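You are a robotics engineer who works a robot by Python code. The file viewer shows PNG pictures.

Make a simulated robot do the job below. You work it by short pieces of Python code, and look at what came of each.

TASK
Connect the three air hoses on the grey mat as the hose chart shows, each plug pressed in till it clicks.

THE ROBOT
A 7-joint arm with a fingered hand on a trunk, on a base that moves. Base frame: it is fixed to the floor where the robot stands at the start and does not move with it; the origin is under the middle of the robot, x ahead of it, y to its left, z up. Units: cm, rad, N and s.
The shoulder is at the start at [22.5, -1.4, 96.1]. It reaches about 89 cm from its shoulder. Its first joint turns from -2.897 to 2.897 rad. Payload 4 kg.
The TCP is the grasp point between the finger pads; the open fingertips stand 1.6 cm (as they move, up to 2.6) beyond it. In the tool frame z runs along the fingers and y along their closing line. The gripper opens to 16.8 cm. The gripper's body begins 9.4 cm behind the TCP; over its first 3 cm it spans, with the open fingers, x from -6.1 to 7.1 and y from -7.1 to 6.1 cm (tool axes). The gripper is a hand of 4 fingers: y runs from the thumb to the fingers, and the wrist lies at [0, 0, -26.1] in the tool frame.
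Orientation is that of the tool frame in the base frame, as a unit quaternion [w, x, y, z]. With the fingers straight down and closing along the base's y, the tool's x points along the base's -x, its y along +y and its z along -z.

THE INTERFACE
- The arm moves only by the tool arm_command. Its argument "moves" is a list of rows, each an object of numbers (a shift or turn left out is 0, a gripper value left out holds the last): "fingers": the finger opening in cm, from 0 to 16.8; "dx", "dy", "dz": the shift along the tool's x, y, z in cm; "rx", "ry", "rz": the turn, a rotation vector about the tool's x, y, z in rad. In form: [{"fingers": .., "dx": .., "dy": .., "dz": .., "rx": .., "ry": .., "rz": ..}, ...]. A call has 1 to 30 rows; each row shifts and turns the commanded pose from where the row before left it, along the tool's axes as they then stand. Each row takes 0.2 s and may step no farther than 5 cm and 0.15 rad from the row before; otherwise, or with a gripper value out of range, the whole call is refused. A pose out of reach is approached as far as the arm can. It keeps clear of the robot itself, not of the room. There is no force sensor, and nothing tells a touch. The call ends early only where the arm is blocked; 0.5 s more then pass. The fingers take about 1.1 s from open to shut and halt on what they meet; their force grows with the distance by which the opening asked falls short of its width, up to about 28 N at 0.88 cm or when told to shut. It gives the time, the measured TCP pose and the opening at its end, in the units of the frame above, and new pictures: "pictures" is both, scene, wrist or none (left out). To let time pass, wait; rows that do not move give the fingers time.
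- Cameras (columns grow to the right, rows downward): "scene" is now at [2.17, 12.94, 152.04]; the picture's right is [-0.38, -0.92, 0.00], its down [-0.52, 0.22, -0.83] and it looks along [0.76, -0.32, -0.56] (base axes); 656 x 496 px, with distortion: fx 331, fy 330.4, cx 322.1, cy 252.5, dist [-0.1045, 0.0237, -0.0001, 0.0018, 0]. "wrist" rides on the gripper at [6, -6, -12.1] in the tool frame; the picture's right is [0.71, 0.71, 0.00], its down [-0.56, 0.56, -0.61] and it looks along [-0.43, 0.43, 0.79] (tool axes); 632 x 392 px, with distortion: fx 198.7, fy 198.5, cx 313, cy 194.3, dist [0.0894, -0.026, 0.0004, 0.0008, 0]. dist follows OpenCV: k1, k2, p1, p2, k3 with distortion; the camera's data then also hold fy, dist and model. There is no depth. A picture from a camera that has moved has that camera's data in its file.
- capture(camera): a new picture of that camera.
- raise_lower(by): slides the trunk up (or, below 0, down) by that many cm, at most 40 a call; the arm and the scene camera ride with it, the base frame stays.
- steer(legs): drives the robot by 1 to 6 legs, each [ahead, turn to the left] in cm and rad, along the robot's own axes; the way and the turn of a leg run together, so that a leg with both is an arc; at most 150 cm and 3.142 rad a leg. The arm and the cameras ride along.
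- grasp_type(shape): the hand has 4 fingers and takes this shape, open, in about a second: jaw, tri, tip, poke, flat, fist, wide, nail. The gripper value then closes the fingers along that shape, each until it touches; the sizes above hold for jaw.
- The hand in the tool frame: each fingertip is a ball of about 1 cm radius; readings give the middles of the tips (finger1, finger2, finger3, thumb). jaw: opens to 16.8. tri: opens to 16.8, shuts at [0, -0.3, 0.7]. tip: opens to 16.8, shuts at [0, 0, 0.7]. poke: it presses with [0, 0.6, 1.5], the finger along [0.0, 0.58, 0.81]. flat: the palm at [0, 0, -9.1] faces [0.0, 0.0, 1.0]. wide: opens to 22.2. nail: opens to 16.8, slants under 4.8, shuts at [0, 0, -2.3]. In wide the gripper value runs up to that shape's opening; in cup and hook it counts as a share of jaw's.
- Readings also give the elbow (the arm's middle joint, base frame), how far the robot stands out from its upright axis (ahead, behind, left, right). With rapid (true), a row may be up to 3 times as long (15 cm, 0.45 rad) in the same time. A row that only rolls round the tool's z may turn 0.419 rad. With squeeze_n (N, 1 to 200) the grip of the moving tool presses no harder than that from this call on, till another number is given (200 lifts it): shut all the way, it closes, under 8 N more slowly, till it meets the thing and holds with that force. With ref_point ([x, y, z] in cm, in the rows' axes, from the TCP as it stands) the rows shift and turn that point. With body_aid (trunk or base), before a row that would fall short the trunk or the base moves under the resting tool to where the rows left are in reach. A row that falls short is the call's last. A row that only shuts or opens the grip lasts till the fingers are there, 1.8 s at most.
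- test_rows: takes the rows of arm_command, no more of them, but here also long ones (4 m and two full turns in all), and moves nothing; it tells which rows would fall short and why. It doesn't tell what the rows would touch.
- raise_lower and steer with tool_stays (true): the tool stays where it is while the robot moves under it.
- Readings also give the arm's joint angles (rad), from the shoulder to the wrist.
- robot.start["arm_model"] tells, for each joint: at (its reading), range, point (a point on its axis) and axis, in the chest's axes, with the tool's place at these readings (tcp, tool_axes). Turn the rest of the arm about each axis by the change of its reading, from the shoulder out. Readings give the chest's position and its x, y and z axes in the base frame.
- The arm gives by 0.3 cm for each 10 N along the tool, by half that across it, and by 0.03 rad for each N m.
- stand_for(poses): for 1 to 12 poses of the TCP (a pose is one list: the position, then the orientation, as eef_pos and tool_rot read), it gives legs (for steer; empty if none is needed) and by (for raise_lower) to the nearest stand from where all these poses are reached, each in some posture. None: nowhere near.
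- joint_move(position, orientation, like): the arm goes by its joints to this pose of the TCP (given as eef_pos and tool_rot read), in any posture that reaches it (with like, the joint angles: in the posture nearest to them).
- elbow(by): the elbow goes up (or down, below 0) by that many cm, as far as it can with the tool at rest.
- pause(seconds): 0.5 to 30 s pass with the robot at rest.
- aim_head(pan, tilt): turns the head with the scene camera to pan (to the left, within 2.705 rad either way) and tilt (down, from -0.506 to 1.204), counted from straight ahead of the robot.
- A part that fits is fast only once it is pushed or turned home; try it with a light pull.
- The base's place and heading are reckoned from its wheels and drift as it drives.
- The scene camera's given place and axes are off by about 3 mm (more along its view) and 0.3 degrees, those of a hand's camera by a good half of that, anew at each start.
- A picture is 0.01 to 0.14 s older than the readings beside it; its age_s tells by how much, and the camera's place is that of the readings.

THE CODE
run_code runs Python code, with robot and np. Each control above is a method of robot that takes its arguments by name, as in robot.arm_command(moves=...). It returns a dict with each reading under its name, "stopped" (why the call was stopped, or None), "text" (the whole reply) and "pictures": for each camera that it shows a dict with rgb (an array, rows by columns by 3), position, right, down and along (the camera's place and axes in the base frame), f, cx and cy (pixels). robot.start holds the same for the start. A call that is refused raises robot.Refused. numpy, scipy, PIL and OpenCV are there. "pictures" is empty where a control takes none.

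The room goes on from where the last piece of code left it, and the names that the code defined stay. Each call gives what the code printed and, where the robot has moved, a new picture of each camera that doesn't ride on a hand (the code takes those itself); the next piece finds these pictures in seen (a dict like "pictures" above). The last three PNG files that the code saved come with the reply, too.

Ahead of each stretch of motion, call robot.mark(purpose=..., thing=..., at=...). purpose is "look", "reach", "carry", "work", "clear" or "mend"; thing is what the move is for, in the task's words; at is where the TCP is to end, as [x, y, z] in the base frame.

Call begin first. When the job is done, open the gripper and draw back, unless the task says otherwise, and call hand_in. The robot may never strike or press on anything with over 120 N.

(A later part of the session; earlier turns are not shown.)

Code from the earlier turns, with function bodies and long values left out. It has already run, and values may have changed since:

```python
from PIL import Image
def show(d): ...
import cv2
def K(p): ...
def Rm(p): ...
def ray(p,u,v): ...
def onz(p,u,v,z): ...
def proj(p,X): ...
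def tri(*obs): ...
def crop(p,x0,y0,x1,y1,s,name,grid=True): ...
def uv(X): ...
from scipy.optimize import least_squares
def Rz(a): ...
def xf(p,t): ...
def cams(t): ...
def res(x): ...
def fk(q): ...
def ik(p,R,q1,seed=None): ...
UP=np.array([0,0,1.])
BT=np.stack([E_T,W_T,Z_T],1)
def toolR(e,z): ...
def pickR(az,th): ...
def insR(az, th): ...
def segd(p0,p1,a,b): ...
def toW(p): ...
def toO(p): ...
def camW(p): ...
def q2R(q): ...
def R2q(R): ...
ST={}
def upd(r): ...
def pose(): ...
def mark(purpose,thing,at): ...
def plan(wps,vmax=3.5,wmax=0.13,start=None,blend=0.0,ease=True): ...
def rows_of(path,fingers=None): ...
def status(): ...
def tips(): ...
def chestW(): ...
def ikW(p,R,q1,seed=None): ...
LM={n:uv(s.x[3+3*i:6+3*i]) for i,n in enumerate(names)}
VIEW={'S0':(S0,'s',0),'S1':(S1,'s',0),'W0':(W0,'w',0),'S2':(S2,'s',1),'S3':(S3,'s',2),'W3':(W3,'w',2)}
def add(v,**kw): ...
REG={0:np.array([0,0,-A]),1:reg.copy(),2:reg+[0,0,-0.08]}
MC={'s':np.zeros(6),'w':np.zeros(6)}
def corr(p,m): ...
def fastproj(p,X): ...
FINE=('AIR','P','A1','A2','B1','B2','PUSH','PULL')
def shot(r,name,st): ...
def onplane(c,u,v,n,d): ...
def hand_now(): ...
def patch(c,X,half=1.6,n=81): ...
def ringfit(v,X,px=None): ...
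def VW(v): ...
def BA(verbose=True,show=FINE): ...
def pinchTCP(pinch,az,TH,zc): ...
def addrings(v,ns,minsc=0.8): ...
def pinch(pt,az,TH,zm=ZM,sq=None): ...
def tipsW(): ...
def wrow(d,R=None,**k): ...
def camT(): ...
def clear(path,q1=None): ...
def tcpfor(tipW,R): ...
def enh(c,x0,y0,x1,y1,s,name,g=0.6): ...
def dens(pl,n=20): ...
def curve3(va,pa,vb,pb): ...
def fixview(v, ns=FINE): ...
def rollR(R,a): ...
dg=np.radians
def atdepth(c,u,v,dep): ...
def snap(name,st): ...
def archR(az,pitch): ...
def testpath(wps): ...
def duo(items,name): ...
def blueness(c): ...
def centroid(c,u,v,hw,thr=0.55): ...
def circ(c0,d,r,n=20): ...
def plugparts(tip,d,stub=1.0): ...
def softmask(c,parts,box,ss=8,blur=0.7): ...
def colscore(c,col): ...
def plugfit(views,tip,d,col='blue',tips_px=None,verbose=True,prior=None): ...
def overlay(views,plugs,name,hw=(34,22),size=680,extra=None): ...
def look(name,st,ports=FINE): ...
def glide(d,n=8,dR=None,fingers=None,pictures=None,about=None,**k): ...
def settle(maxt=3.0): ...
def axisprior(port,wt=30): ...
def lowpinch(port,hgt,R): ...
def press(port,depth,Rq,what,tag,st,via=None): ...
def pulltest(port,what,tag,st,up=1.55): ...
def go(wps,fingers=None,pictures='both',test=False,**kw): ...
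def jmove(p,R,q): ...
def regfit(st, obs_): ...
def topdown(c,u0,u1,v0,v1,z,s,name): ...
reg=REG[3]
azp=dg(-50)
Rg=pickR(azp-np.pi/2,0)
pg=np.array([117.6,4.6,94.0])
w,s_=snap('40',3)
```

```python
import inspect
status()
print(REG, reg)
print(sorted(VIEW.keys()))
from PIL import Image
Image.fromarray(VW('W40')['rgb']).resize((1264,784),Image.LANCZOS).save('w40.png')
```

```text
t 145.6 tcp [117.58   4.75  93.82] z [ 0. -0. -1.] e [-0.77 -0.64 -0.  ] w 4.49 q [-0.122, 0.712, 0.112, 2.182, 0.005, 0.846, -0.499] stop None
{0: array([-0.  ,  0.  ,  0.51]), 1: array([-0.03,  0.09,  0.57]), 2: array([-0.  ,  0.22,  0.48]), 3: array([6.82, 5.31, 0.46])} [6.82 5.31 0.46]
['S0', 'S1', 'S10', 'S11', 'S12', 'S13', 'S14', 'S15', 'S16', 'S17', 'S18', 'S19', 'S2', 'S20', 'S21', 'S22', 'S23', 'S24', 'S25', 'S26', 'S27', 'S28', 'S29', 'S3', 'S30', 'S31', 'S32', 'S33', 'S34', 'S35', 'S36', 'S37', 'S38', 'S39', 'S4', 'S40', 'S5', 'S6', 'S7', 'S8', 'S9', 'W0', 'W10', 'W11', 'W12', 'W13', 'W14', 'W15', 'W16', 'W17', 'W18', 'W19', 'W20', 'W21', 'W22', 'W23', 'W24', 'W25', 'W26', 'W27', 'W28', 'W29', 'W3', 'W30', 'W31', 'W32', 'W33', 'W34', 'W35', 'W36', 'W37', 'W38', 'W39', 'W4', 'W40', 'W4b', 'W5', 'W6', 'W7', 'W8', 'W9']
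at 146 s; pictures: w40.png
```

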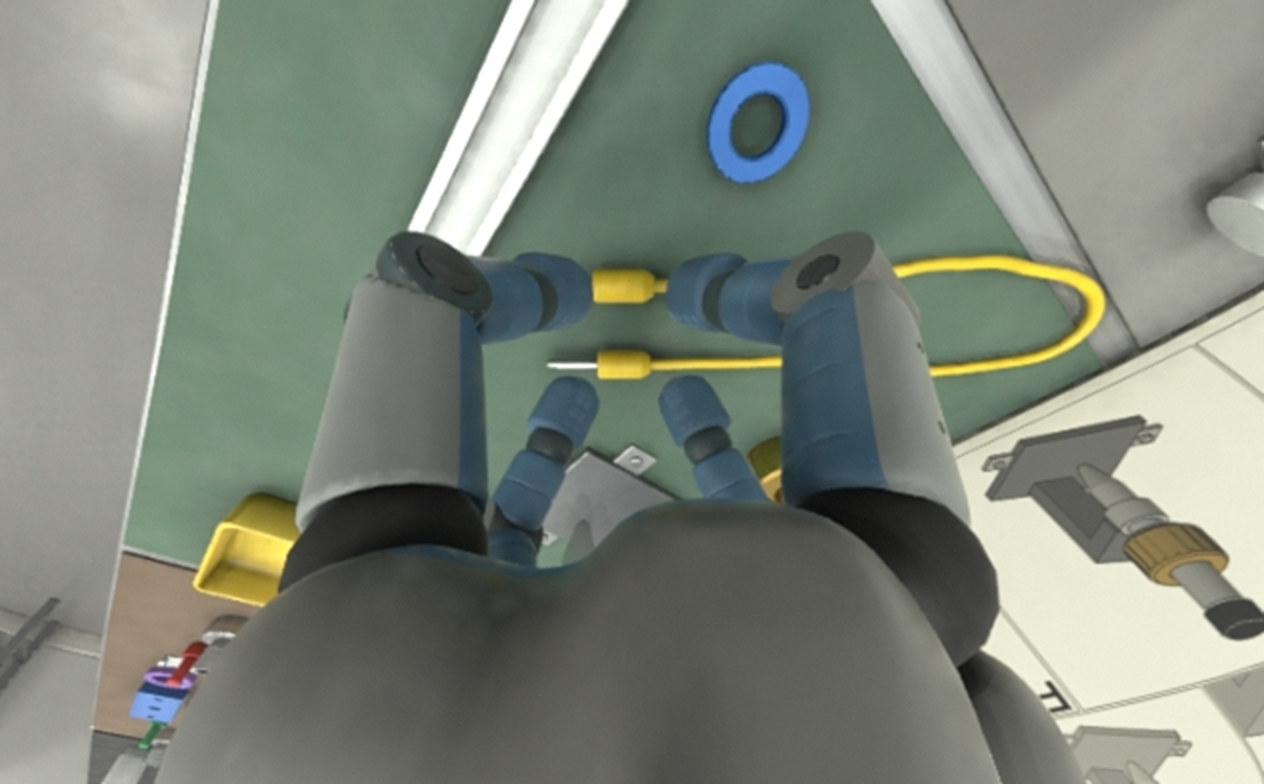

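```python
print(BT)
Image.fromarray(VW('S40')['rgb']).resize((1312,992),Image.LANCZOS).save('s40.png')
```

```text
[[ 0.71  0.71  0.  ]
 [-0.71  0.71  0.  ]
 [ 0.    0.    1.  ]]
at 146 s; pictures: s40.png
```

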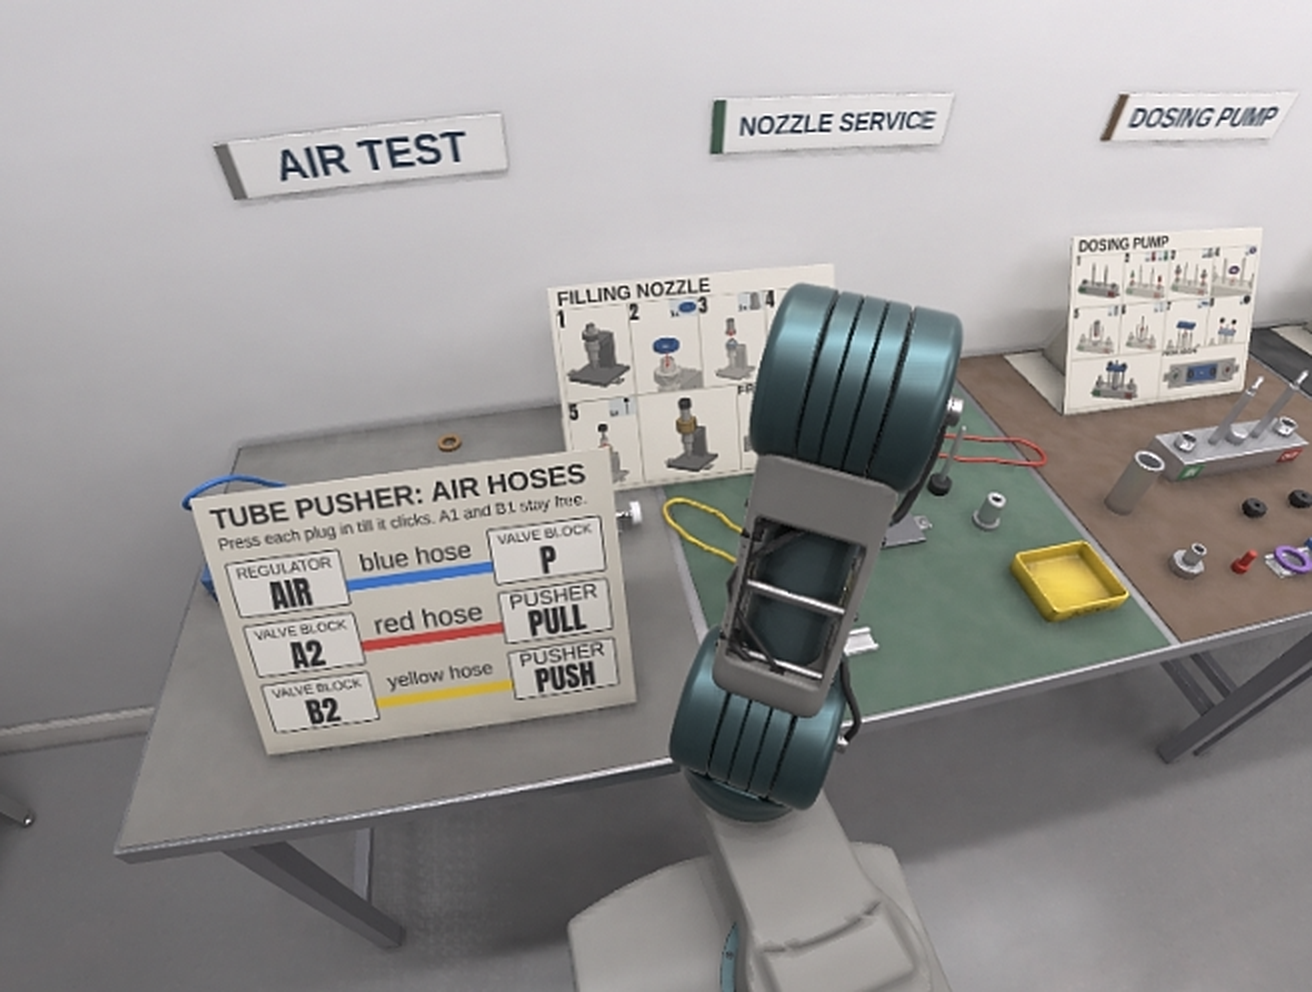

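```python
w=VW('W40')
enh(w,260,115,370,200,10,'a.png',0.8)
for nm,px in (('front',(296,143)),('rear',(327,143)),('o_front',(298.5,182)),('o_rear',(325,182)),('o_tip',(273.5,182.5))):
    print(nm,onz(w,*px,87.38))
print(tips());print(tipsW())
print([ (k,VIEW[k][2]) for k in ('W38','W39','W40','S38','S39','S40')])
topdown(w,98,135,-10,30,87.38,24,'b.png')
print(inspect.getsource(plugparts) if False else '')
print(ST.keys())
```

```text
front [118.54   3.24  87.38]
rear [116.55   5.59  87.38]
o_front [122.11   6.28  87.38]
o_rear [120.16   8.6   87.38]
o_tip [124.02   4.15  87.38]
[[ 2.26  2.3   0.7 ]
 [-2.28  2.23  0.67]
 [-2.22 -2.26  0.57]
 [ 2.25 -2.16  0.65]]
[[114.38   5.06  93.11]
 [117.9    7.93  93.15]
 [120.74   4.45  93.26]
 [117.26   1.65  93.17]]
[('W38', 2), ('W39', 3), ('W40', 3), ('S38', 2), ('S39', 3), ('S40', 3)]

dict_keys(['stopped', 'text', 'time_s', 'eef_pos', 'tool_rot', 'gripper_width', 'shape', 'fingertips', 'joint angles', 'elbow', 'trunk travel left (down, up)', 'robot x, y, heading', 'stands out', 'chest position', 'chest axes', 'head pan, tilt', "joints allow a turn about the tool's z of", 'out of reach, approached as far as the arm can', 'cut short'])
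at 146 s; pictures: a.png, b.png
```

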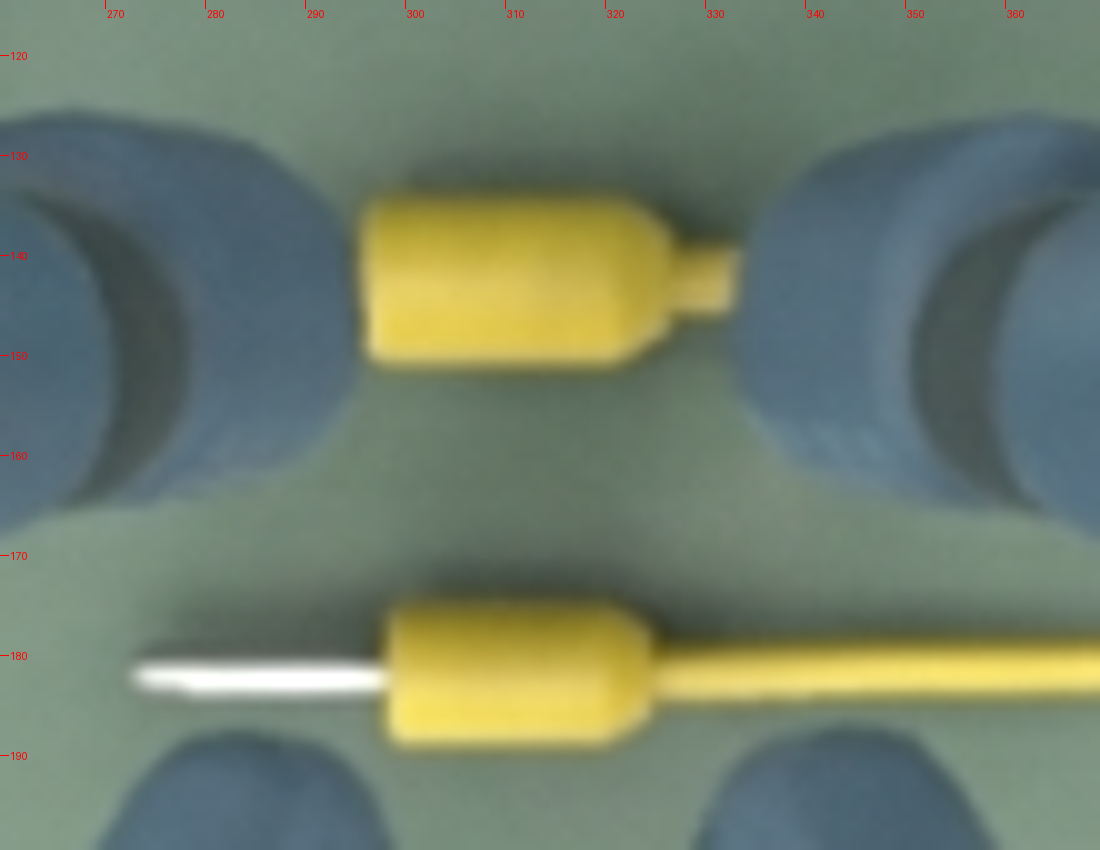

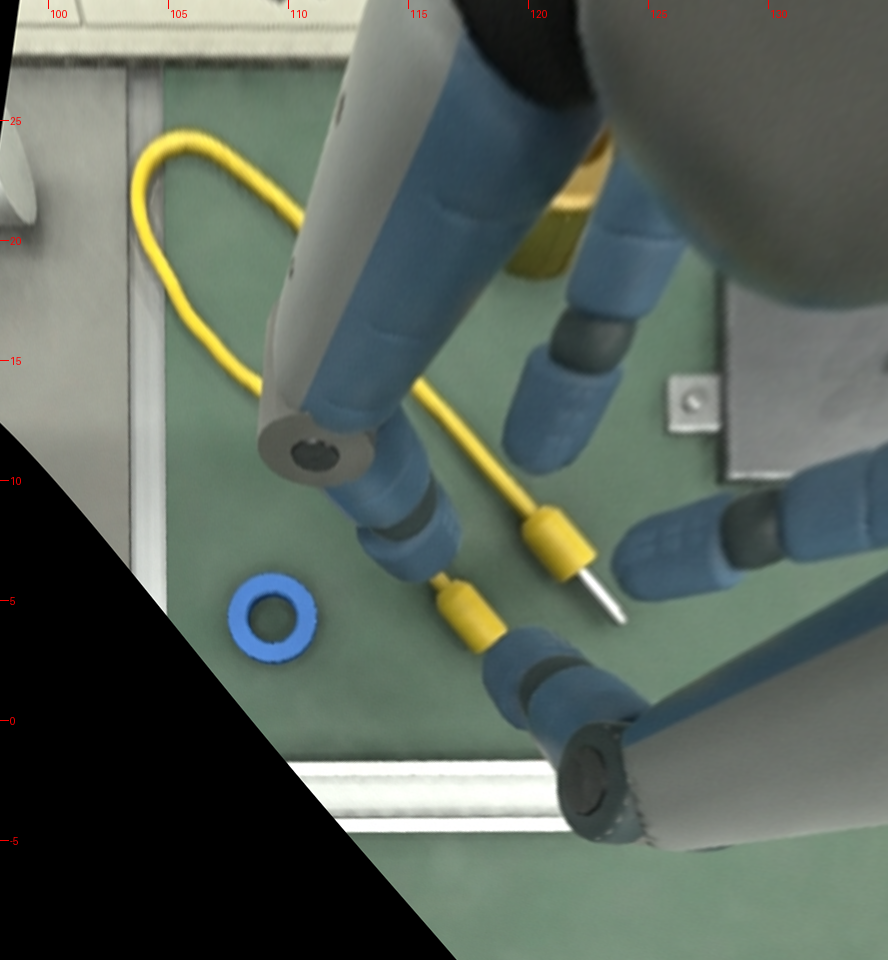

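```python
Fy=np.array([118.54,3.24,87.38]);dy_=np.array([-0.647,0.763,0])
pc=Fy+1.32*dy_;pc[2]=88.15
mark('reach','yellow hose plug',pc)
p,R=pose()
rows=rows_of(plan([(np.r_[pc[:2],90.5],Rg),(pc,Rg)],vmax=1.5,blend=0.8),4.0)
print(len(rows),rows[0],rows[-1])
upd(robot.arm_command(moves=rows,squeeze_n=8));status();print(tips());print(tipsW())
w,s_=snap('41',3)
enh(w,250,130,380,240,8,'a.png',0.8)
print(fastproj(w,np.array([Fy,Fy+3*dy_,Fy-3*dy_])))
```

```text
6 {'dx': -0.0233, 'dy': -0.0813, 'dz': 0.5521, 'rx': -0.0002, 'ry': 0.0004, 'rz': 0.0003, 'fingers': 4.0} {'dx': 0.0, 'dy': 0.0, 'dz': 0.5586, 'rx': 0.0, 'ry': 0.0, 'rz': 0.0, 'fingers': 4.0}
t 147.2 tcp [117.68   4.13  88.15] z [ 0. -0. -1.] e [-0.77 -0.64 -0.  ] w 4.05 q [-0.113, 0.716, 0.244, 2.257, 0.003, 0.639, -0.508] stop None
[[ 2.07  2.09  0.56]
 [-2.07  2.    0.55]
 [-2.08 -2.09  0.77]
 [ 2.1  -2.04  0.72]]
[[114.75   4.39  87.58]
 [117.97   6.99  87.6 ]
 [120.62   3.87  87.39]
 [117.39   1.21  87.43]]
[[299.54 178.11]
 [337.8  178.1 ]
 [261.12 178.03]]
at 147 s; pictures: scene, a.png
```

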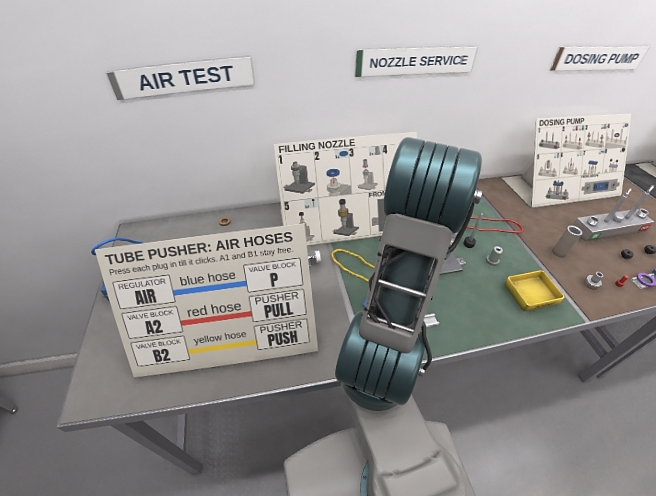

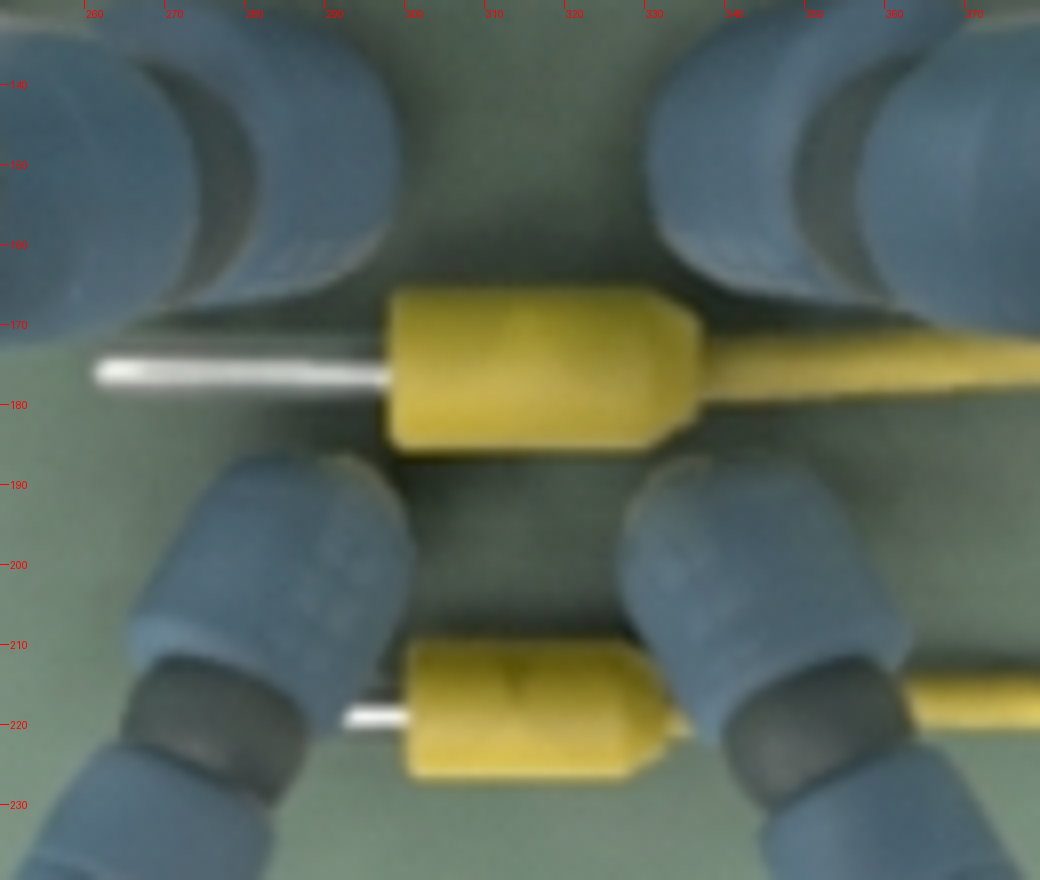

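```python
a,b=VW('W40'),VW('W41')
print(tri((a,326.8,142.7),(b,337.0,175.6)))
print(tri((a,298.0,182.0),(b,300.3,218.0)))
T,d=plugfit([a,b],Fy-3*dy_,-dy_,col='yellow')
overlay([a,b],[(T,d)],'a.png',(50,50))
p,R=pose();print((R@BT).T@(T-3*d-p),(R@BT).T@d)
print(MC)
```

```text
(array([116.89,   5.92,  86.27]), [0.03, 0.03])
(array([122.74,   6.57,  86.43]), [0.04, 0.04])
tip [120.61   1.03  86.99] dir [ 0.66 -0.75 -0.  ] lean 89.8
[-0.19 -1.26  1.16] [-0.02 -1.    0.01]
{'s': array([-0.1 ,  0.09, -0.18, -0.01, -0.  ,  0.  ]), 'w': array([-0.1 ,  0.22, -0.12, -0.  , -0.  , -0.  ])}
at 147 s; pictures: a.png
```

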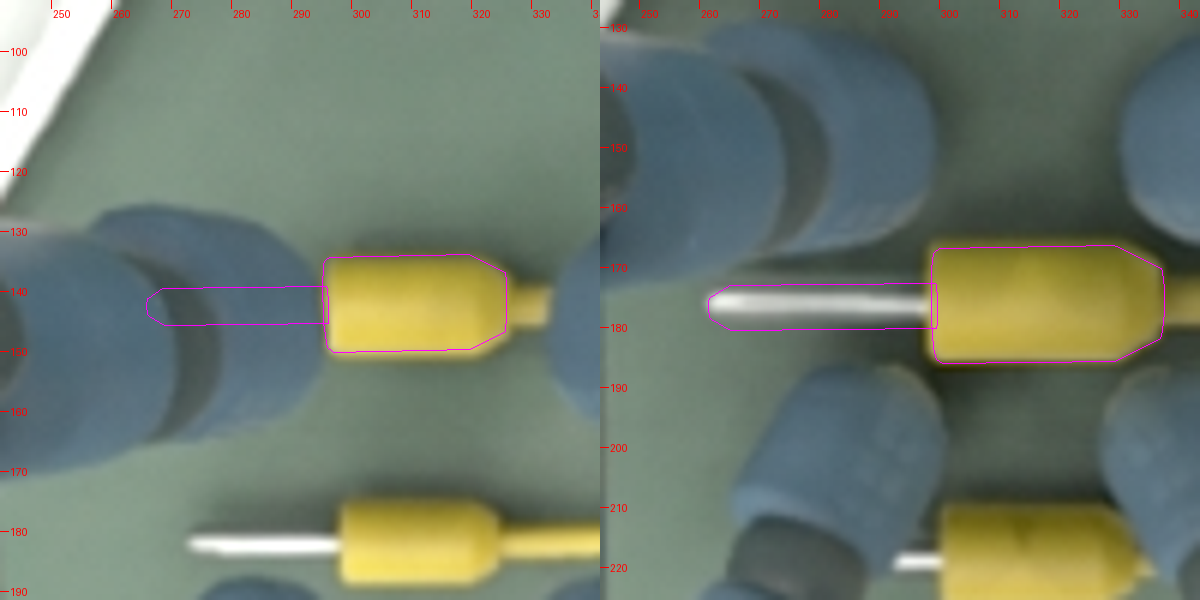

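```python
p0=pose()[0]
upd(robot.arm_command(moves=[wrow([0,0,-0.2],fingers=3.5)],squeeze_n=8));status();print(pose()[0]-p0);print(tips());print(tipsW())
w,s_=snap('42',3)
enh(w,250,130,380,240,8,'a.png',0.8)
print(fastproj(w,np.array([Fy,Fy+3*dy_,Fy-3*dy_])))
```

```text
t 147.8 tcp [117.77   4.35  88.12] z [-0. -0. -1.] e [-0.77 -0.64  0.  ] w 3.83 q [-0.108, 0.714, 0.253, 2.253, -0.005, 0.637, -0.508] stop None
[ 0.09  0.22 -0.03]
[[ 1.83  1.76  0.57]
 [-1.87  1.85  0.6 ]
 [-1.82 -1.82  0.63]
 [ 1.92 -1.95  0.62]]
[[115.23   4.52  87.55]
 [118.     6.97  87.51]
 [120.34   4.13  87.49]
 [117.55   1.62  87.51]]
[[298.31 179.8 ]
 [336.87 179.68]
 [259.52 179.83]]
at 148 s; pictures: scene, a.png
```

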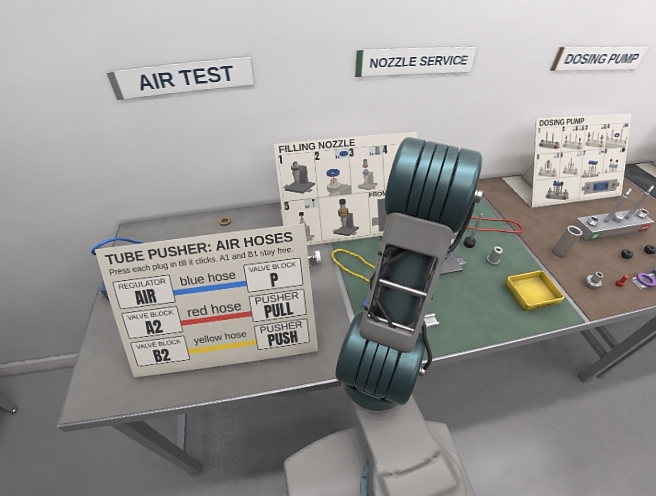

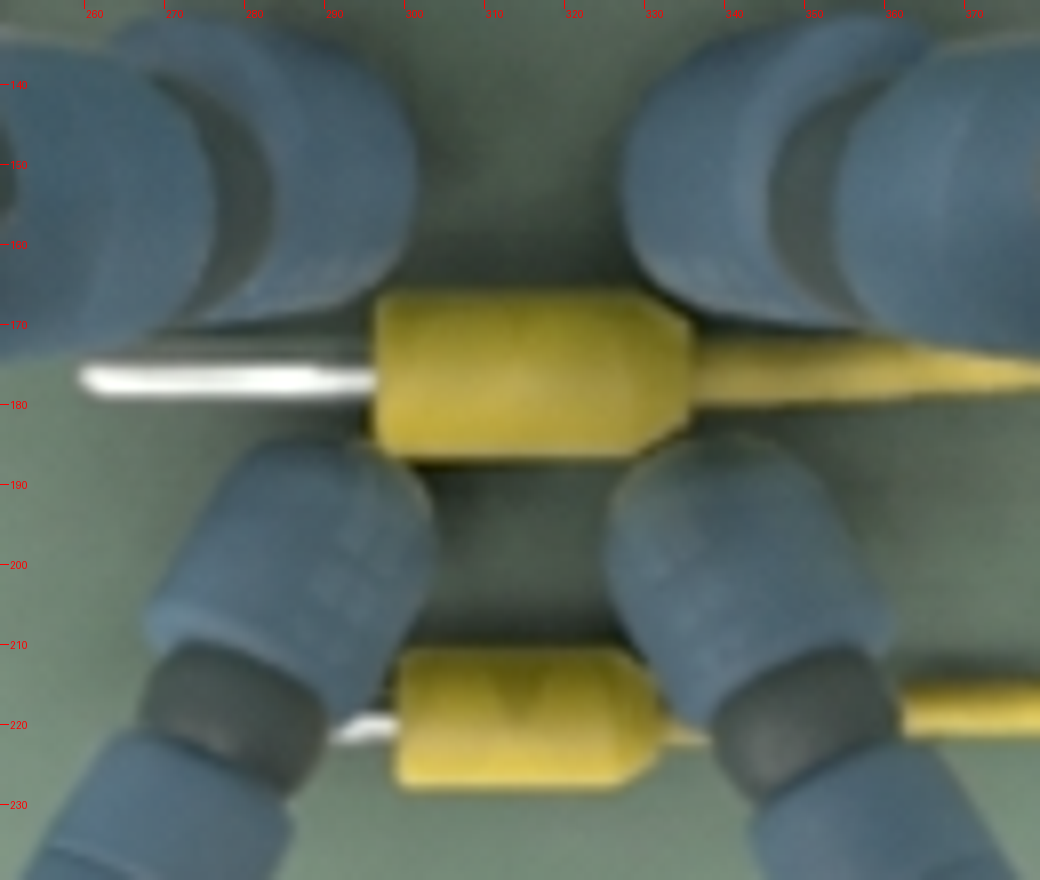

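```python
upd(robot.arm_command(moves=[{'fingers':0}],squeeze_n=6));status();print(tips());print(tipsW())
w,s_=snap('43',3)
enh(w,250,130,380,240,8,'a.png',0.8)
```

```text
t 148.7 tcp [117.76   4.3   88.14] z [-0. -0. -1.] e [-0.77 -0.64  0.  ] w 3.08 q [-0.108, 0.716, 0.251, 2.255, -0.007, 0.637, -0.508] stop None
[[ 1.49  1.56  0.5 ]
 [-1.47  1.51  0.5 ]
 [-1.41 -1.47  0.49]
 [ 1.74 -1.68  0.58]]
[[115.61   4.54  87.65]
 [117.91   6.41  87.64]
 [119.78   4.09  87.64]
 [117.51   1.9   87.56]]
at 149 s; pictures: scene, a.png
```

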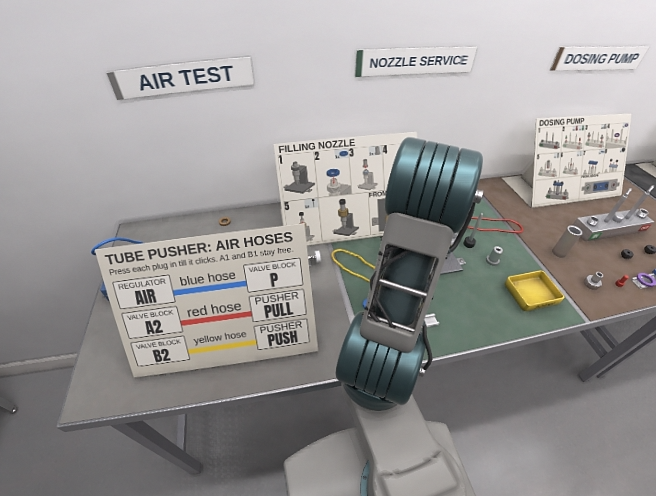

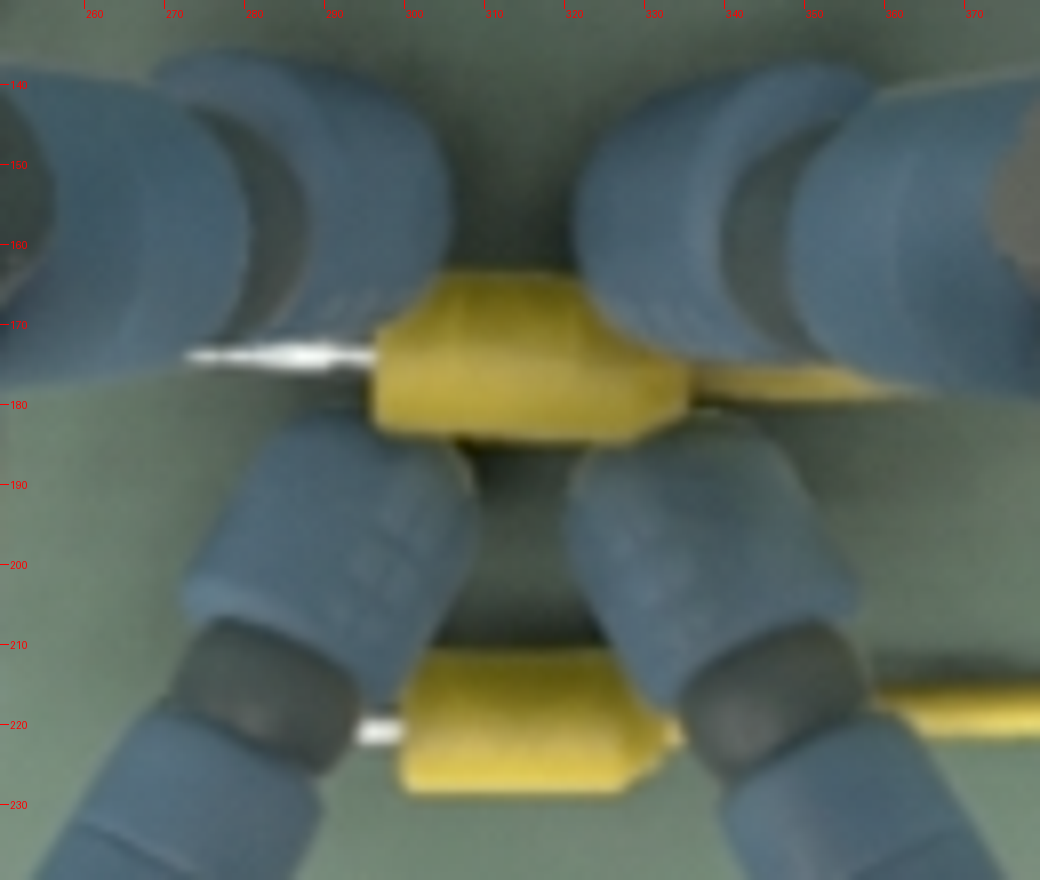

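```python
p0=pose()[0]
mark('carry','yellow hose',p0+[-1,1,5])
rows=[wrow(d) for d in([0,0,0.6],[0,0,1.0],[-0.2,0.2,1.4],[-0.3,0.4,1.3],[-0.2,0.2,0.7])]
upd(robot.arm_command(moves=rows,squeeze_n=3));status();print(tips())
w,s_=snap('44',3)
enh(w,250,130,380,240,8,'a.png',0.8)
Image.fromarray(w['rgb']).resize((1264,784),Image.LANCZOS).save('b.png')
```

```text
t 150.2 tcp [117.06   4.96  92.95] z [-0. -0. -1.] e [-0.77 -0.64  0.  ] w 2.67 q [-0.119, 0.698, 0.131, 2.196, -0.007, 0.817, -0.48] stop None
[[ 1.32  1.35  0.52]
 [-1.34  1.3   0.48]
 [-1.33 -1.3   0.51]
 [ 1.46 -1.48  0.63]]
at 150 s; pictures: scene, a.png, b.png
```

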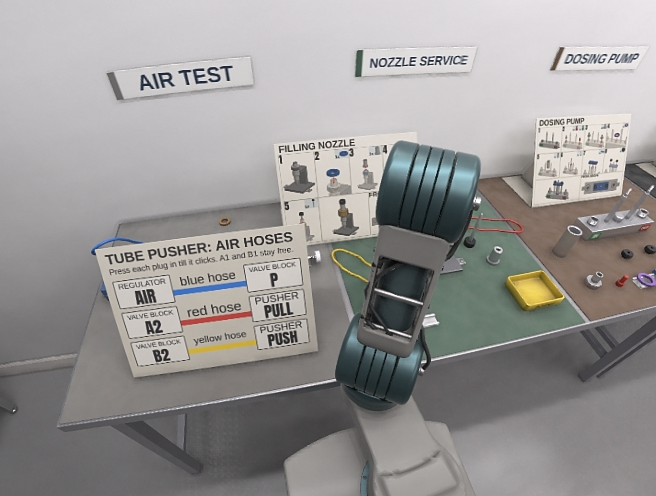

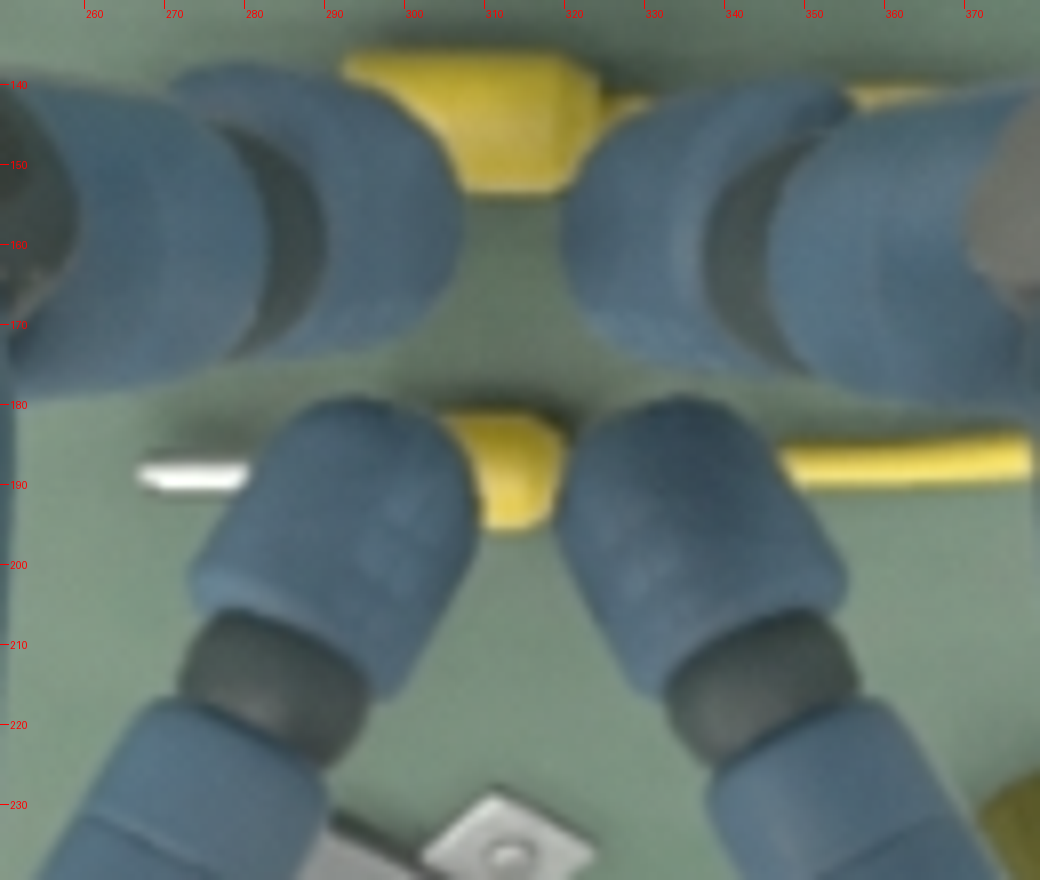

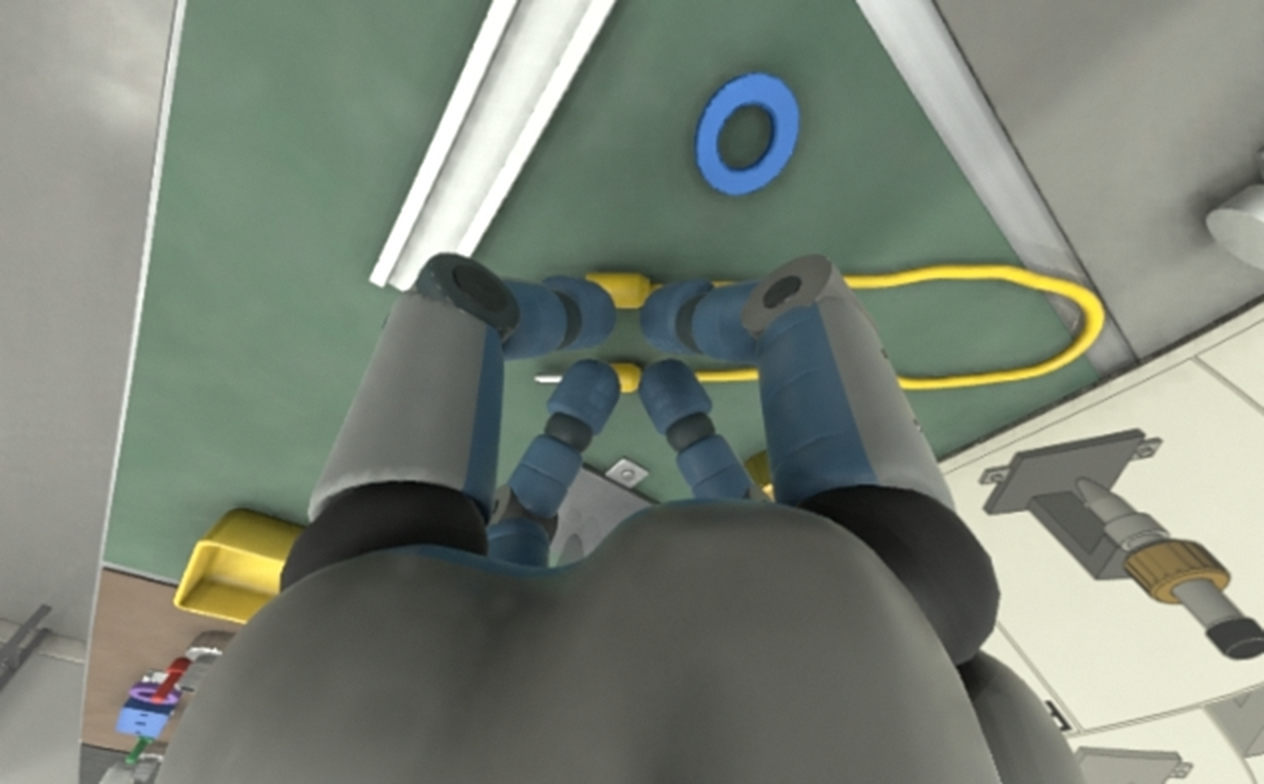

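```python
print(robot.capture(camera='wrist').keys())
mark('mend','yellow hose plug',[117.7,4.3,87])
r=upd(robot.grasp_type(shape='nail'));status();print(r['fingertips']);print(tips()@BT.T);print(r['text'])
w,s_=snap('45',3)
Image.fromarray(w['rgb']).resize((1264,784),Image.LANCZOS).save('b.png')
```

```text
dict_keys(['stopped', 'text', 'taken', 'pictures'])
t 151.8 tcp [117.07   4.96  92.94] z [-0. -0. -1.] e [-0.77 -0.64  0.  ] w 16.72 q [-0.119, 0.698, 0.131, 2.196, -0.007, 0.817, -0.48] stop None
[[11.4, -0.02, -0.45], [0.01, 8.79, 0.97], [-11.52, 0.0, -0.32], [-0.04, -8.82, 0.89]]
[[ 11.4   -0.02  -0.45]
 [  0.01   8.79   0.97]
 [-11.52  -0.    -0.32]
 [ -0.04  -8.82   0.89]]
time_s: 151.8
eef_pos: [98.68, -49.17, 92.94]
tool_rot: [-0.002, 0.269, 0.963, 0.0]
gripper_width: 16.72
shape: nail
fingertips: [[11.4, -0.02, -0.45], [0.01, 8.79, 0.97], [-11.52, 0.0, -0.32], [-0.04, -8.82, 0.89]]
joint angles: [-0.119, 0.698, 0.131, 2.196, -0.007, 0.817, -0.48]
elbow: [78.71, -61.43, 135.94]
trunk travel left (down, up): [-58.9, 0.1]
robot x, y, heading: [64.95, -86.08, 1.12]
stands out: [57.9, 25.6, 26.7, 27.3]
chest position: [64.88, -86.19, 110.4]
chest axes: [[0.4351, 0.9004, 0.0], [-0.9004, 0.4351, 0.0], [0.0, 0.0, 1.0]]
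head pan, tilt: [-0.201, 0.799]
at 152 s; pictures: scene, b.png
```

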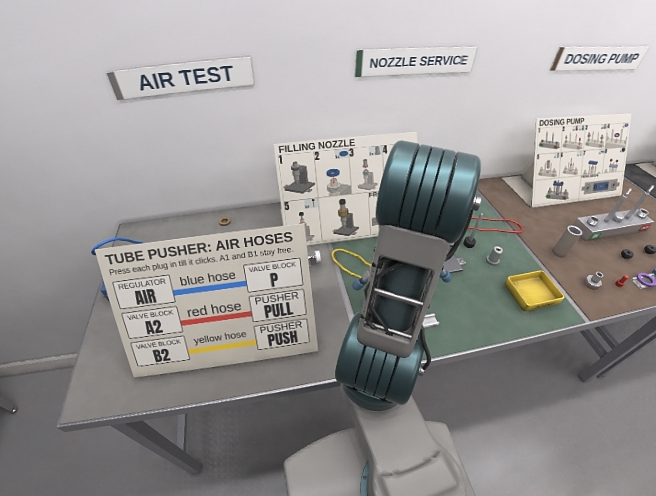

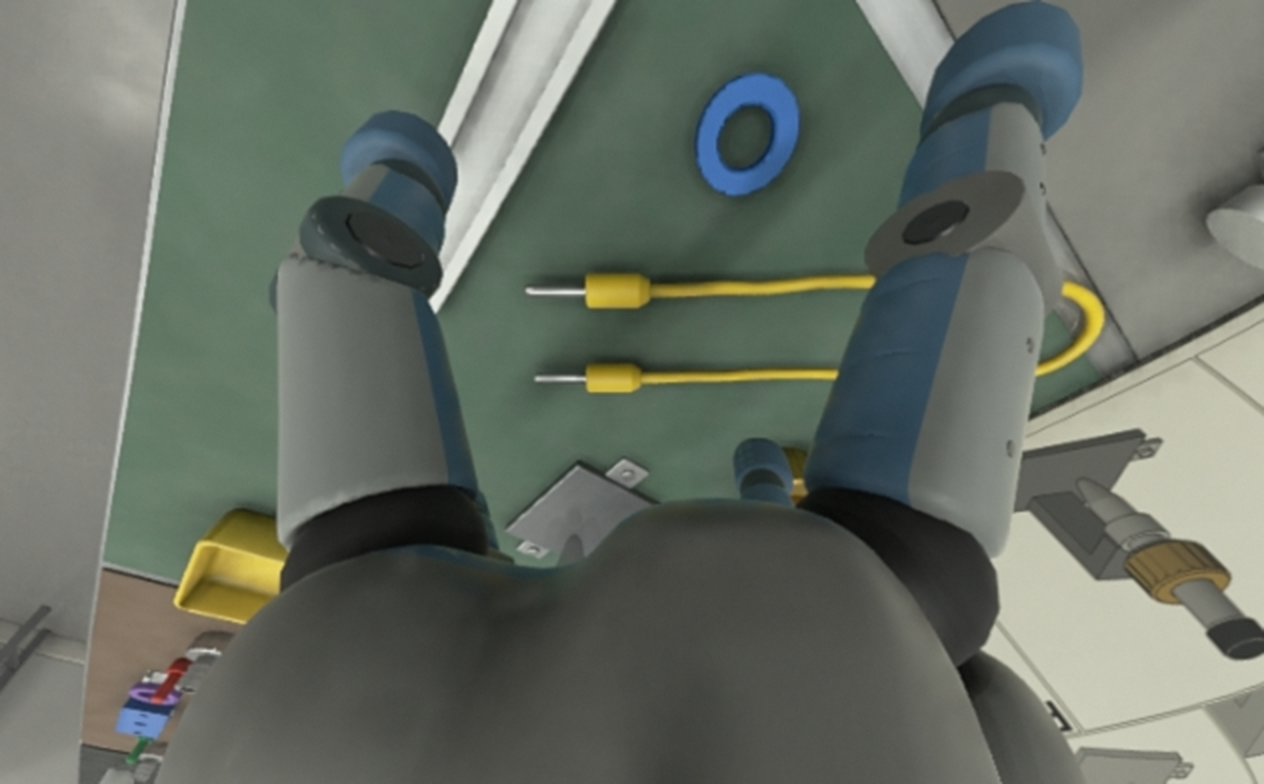

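```python
w=VW('W45')
T,d=plugfit([w],Fy-3*dy_,-dy_,col='yellow',prior=lambda T,d:np.array([(T[2]-87.33)*30,d[2]*100]))
bc=T-4.25*d;print(bc)
azd=np.arctan2(-d[1],-d[0])  # hose direction
xh=np.array([np.cos(azd),np.sin(azd),0]);Rn=np.stack([xh,np.cross(-UP,xh),-UP],1);print(Rn, np.degrees(azd))
pn=np.r_[bc[:2],90.6]
mark('mend','yellow hose plug',np.r_[bc[:2],87])
r=go([(pn,Rn)],fingers=2.7,wmax=0.2);print(r['fingertips'],r['gripper_width'])
w,s_=snap('46',3)
Image.fromarray(w['rgb']).resize((1264,784),Image.LANCZOS).save('b.png')
```

```text
tip [120.     0.86  87.33] dir [ 0.66 -0.76 -0.  ] lean 89.9
[117.21   4.07  87.34]
[[-0.66  0.76 -0.  ]
 [ 0.76  0.66 -0.  ]
 [ 0.   -0.   -1.  ]] 130.96353875481657
Traceback (most recent call last):
  File "code85", line 8, in <module>
    r=go([(pn,Rn)],fingers=2.7,wmax=0.2);print(r['fingertips'],r['gripper_width'])
  File "code69", line 9, in go
    return _go(wps,fingers,pictures,test,**kw)
  File "code10", line 52, in go
    r=upd(robot.arm_command(moves=rows[i:i+30],**({'pictures':pictures} if last and pictures else {}),**ak))
          ~~~~~~~~~~~~~~~~~^^^^^^^^^^^^^^^^^^^^^^^^^^^^^^^^^^^^^^^^^^^^^^^^^^^^^^^^^^^^^^^^^^^^^^^^^^^^^^^^
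Refused: row 3 steps farther than a row can; nothing moved
at 152 s; pictures: scene
```

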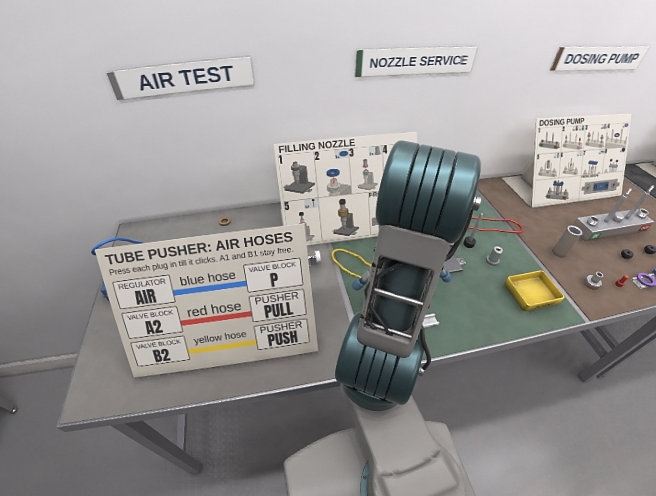

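```python
pn=np.r_[bc[:2],91.4]
r=go([(pn,Rn)],fingers=2.7,wmax=0.13);print(r['fingertips'],r['gripper_width'])
w,s_=snap('46',3)
Image.fromarray(w['rgb']).resize((1264,784),Image.LANCZOS).save('b.png')
```

```text
t 153.9 tcp [117.09   4.17  91.5 ] z [ 0. -0. -1.] e [-1.    0.07 -0.  ] w 3.4 q [-0.199, 0.822, 0.169, 2.204, 0.003, 0.764, 0.241] stop None
[[12.43, 0.0, -1.13], [-0.01, 2.88, -2.3], [-12.39, 0.04, -1.37], [-0.04, -2.47, -2.31]] 3.4
at 154 s; pictures: scene, b.png
```

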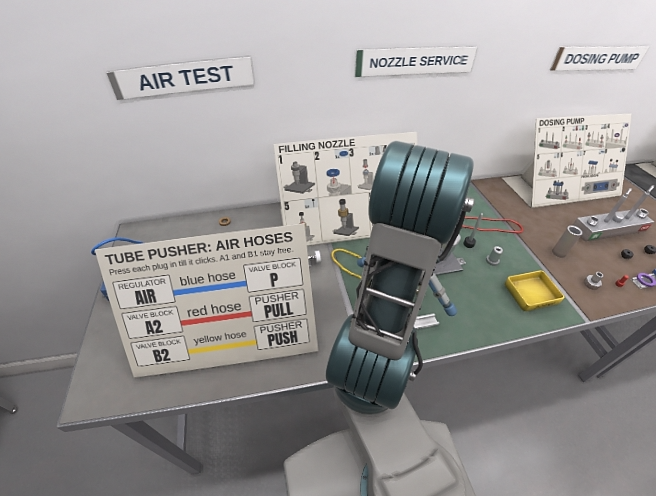

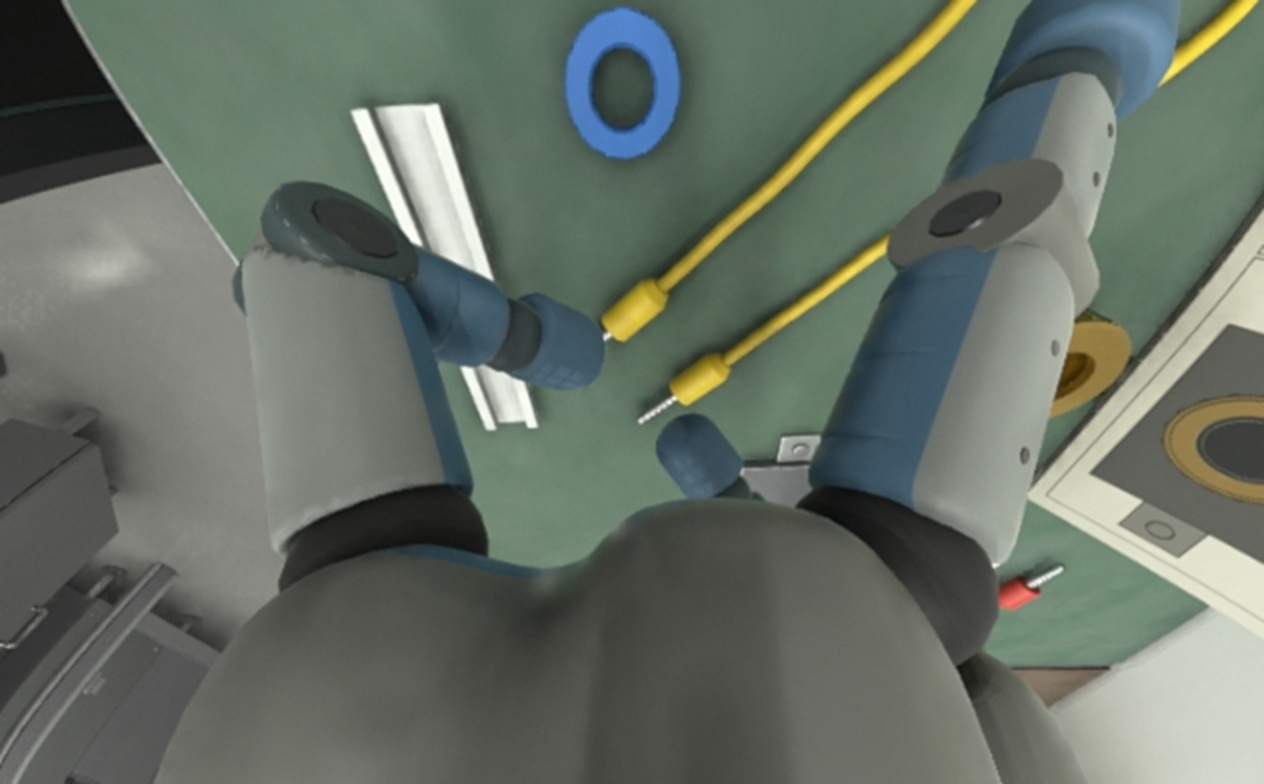

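```python
enh(VW('W46'),165,40,285,225,6,'a.png',0.9)
enh(VW('S46'),420,200,600,330,7,'b.png',0.9)
enh(VW('W45'),60,230,180,330,8,'c.png',0.9)
```

```text
at 154 s; pictures: a.png, b.png, c.png
```

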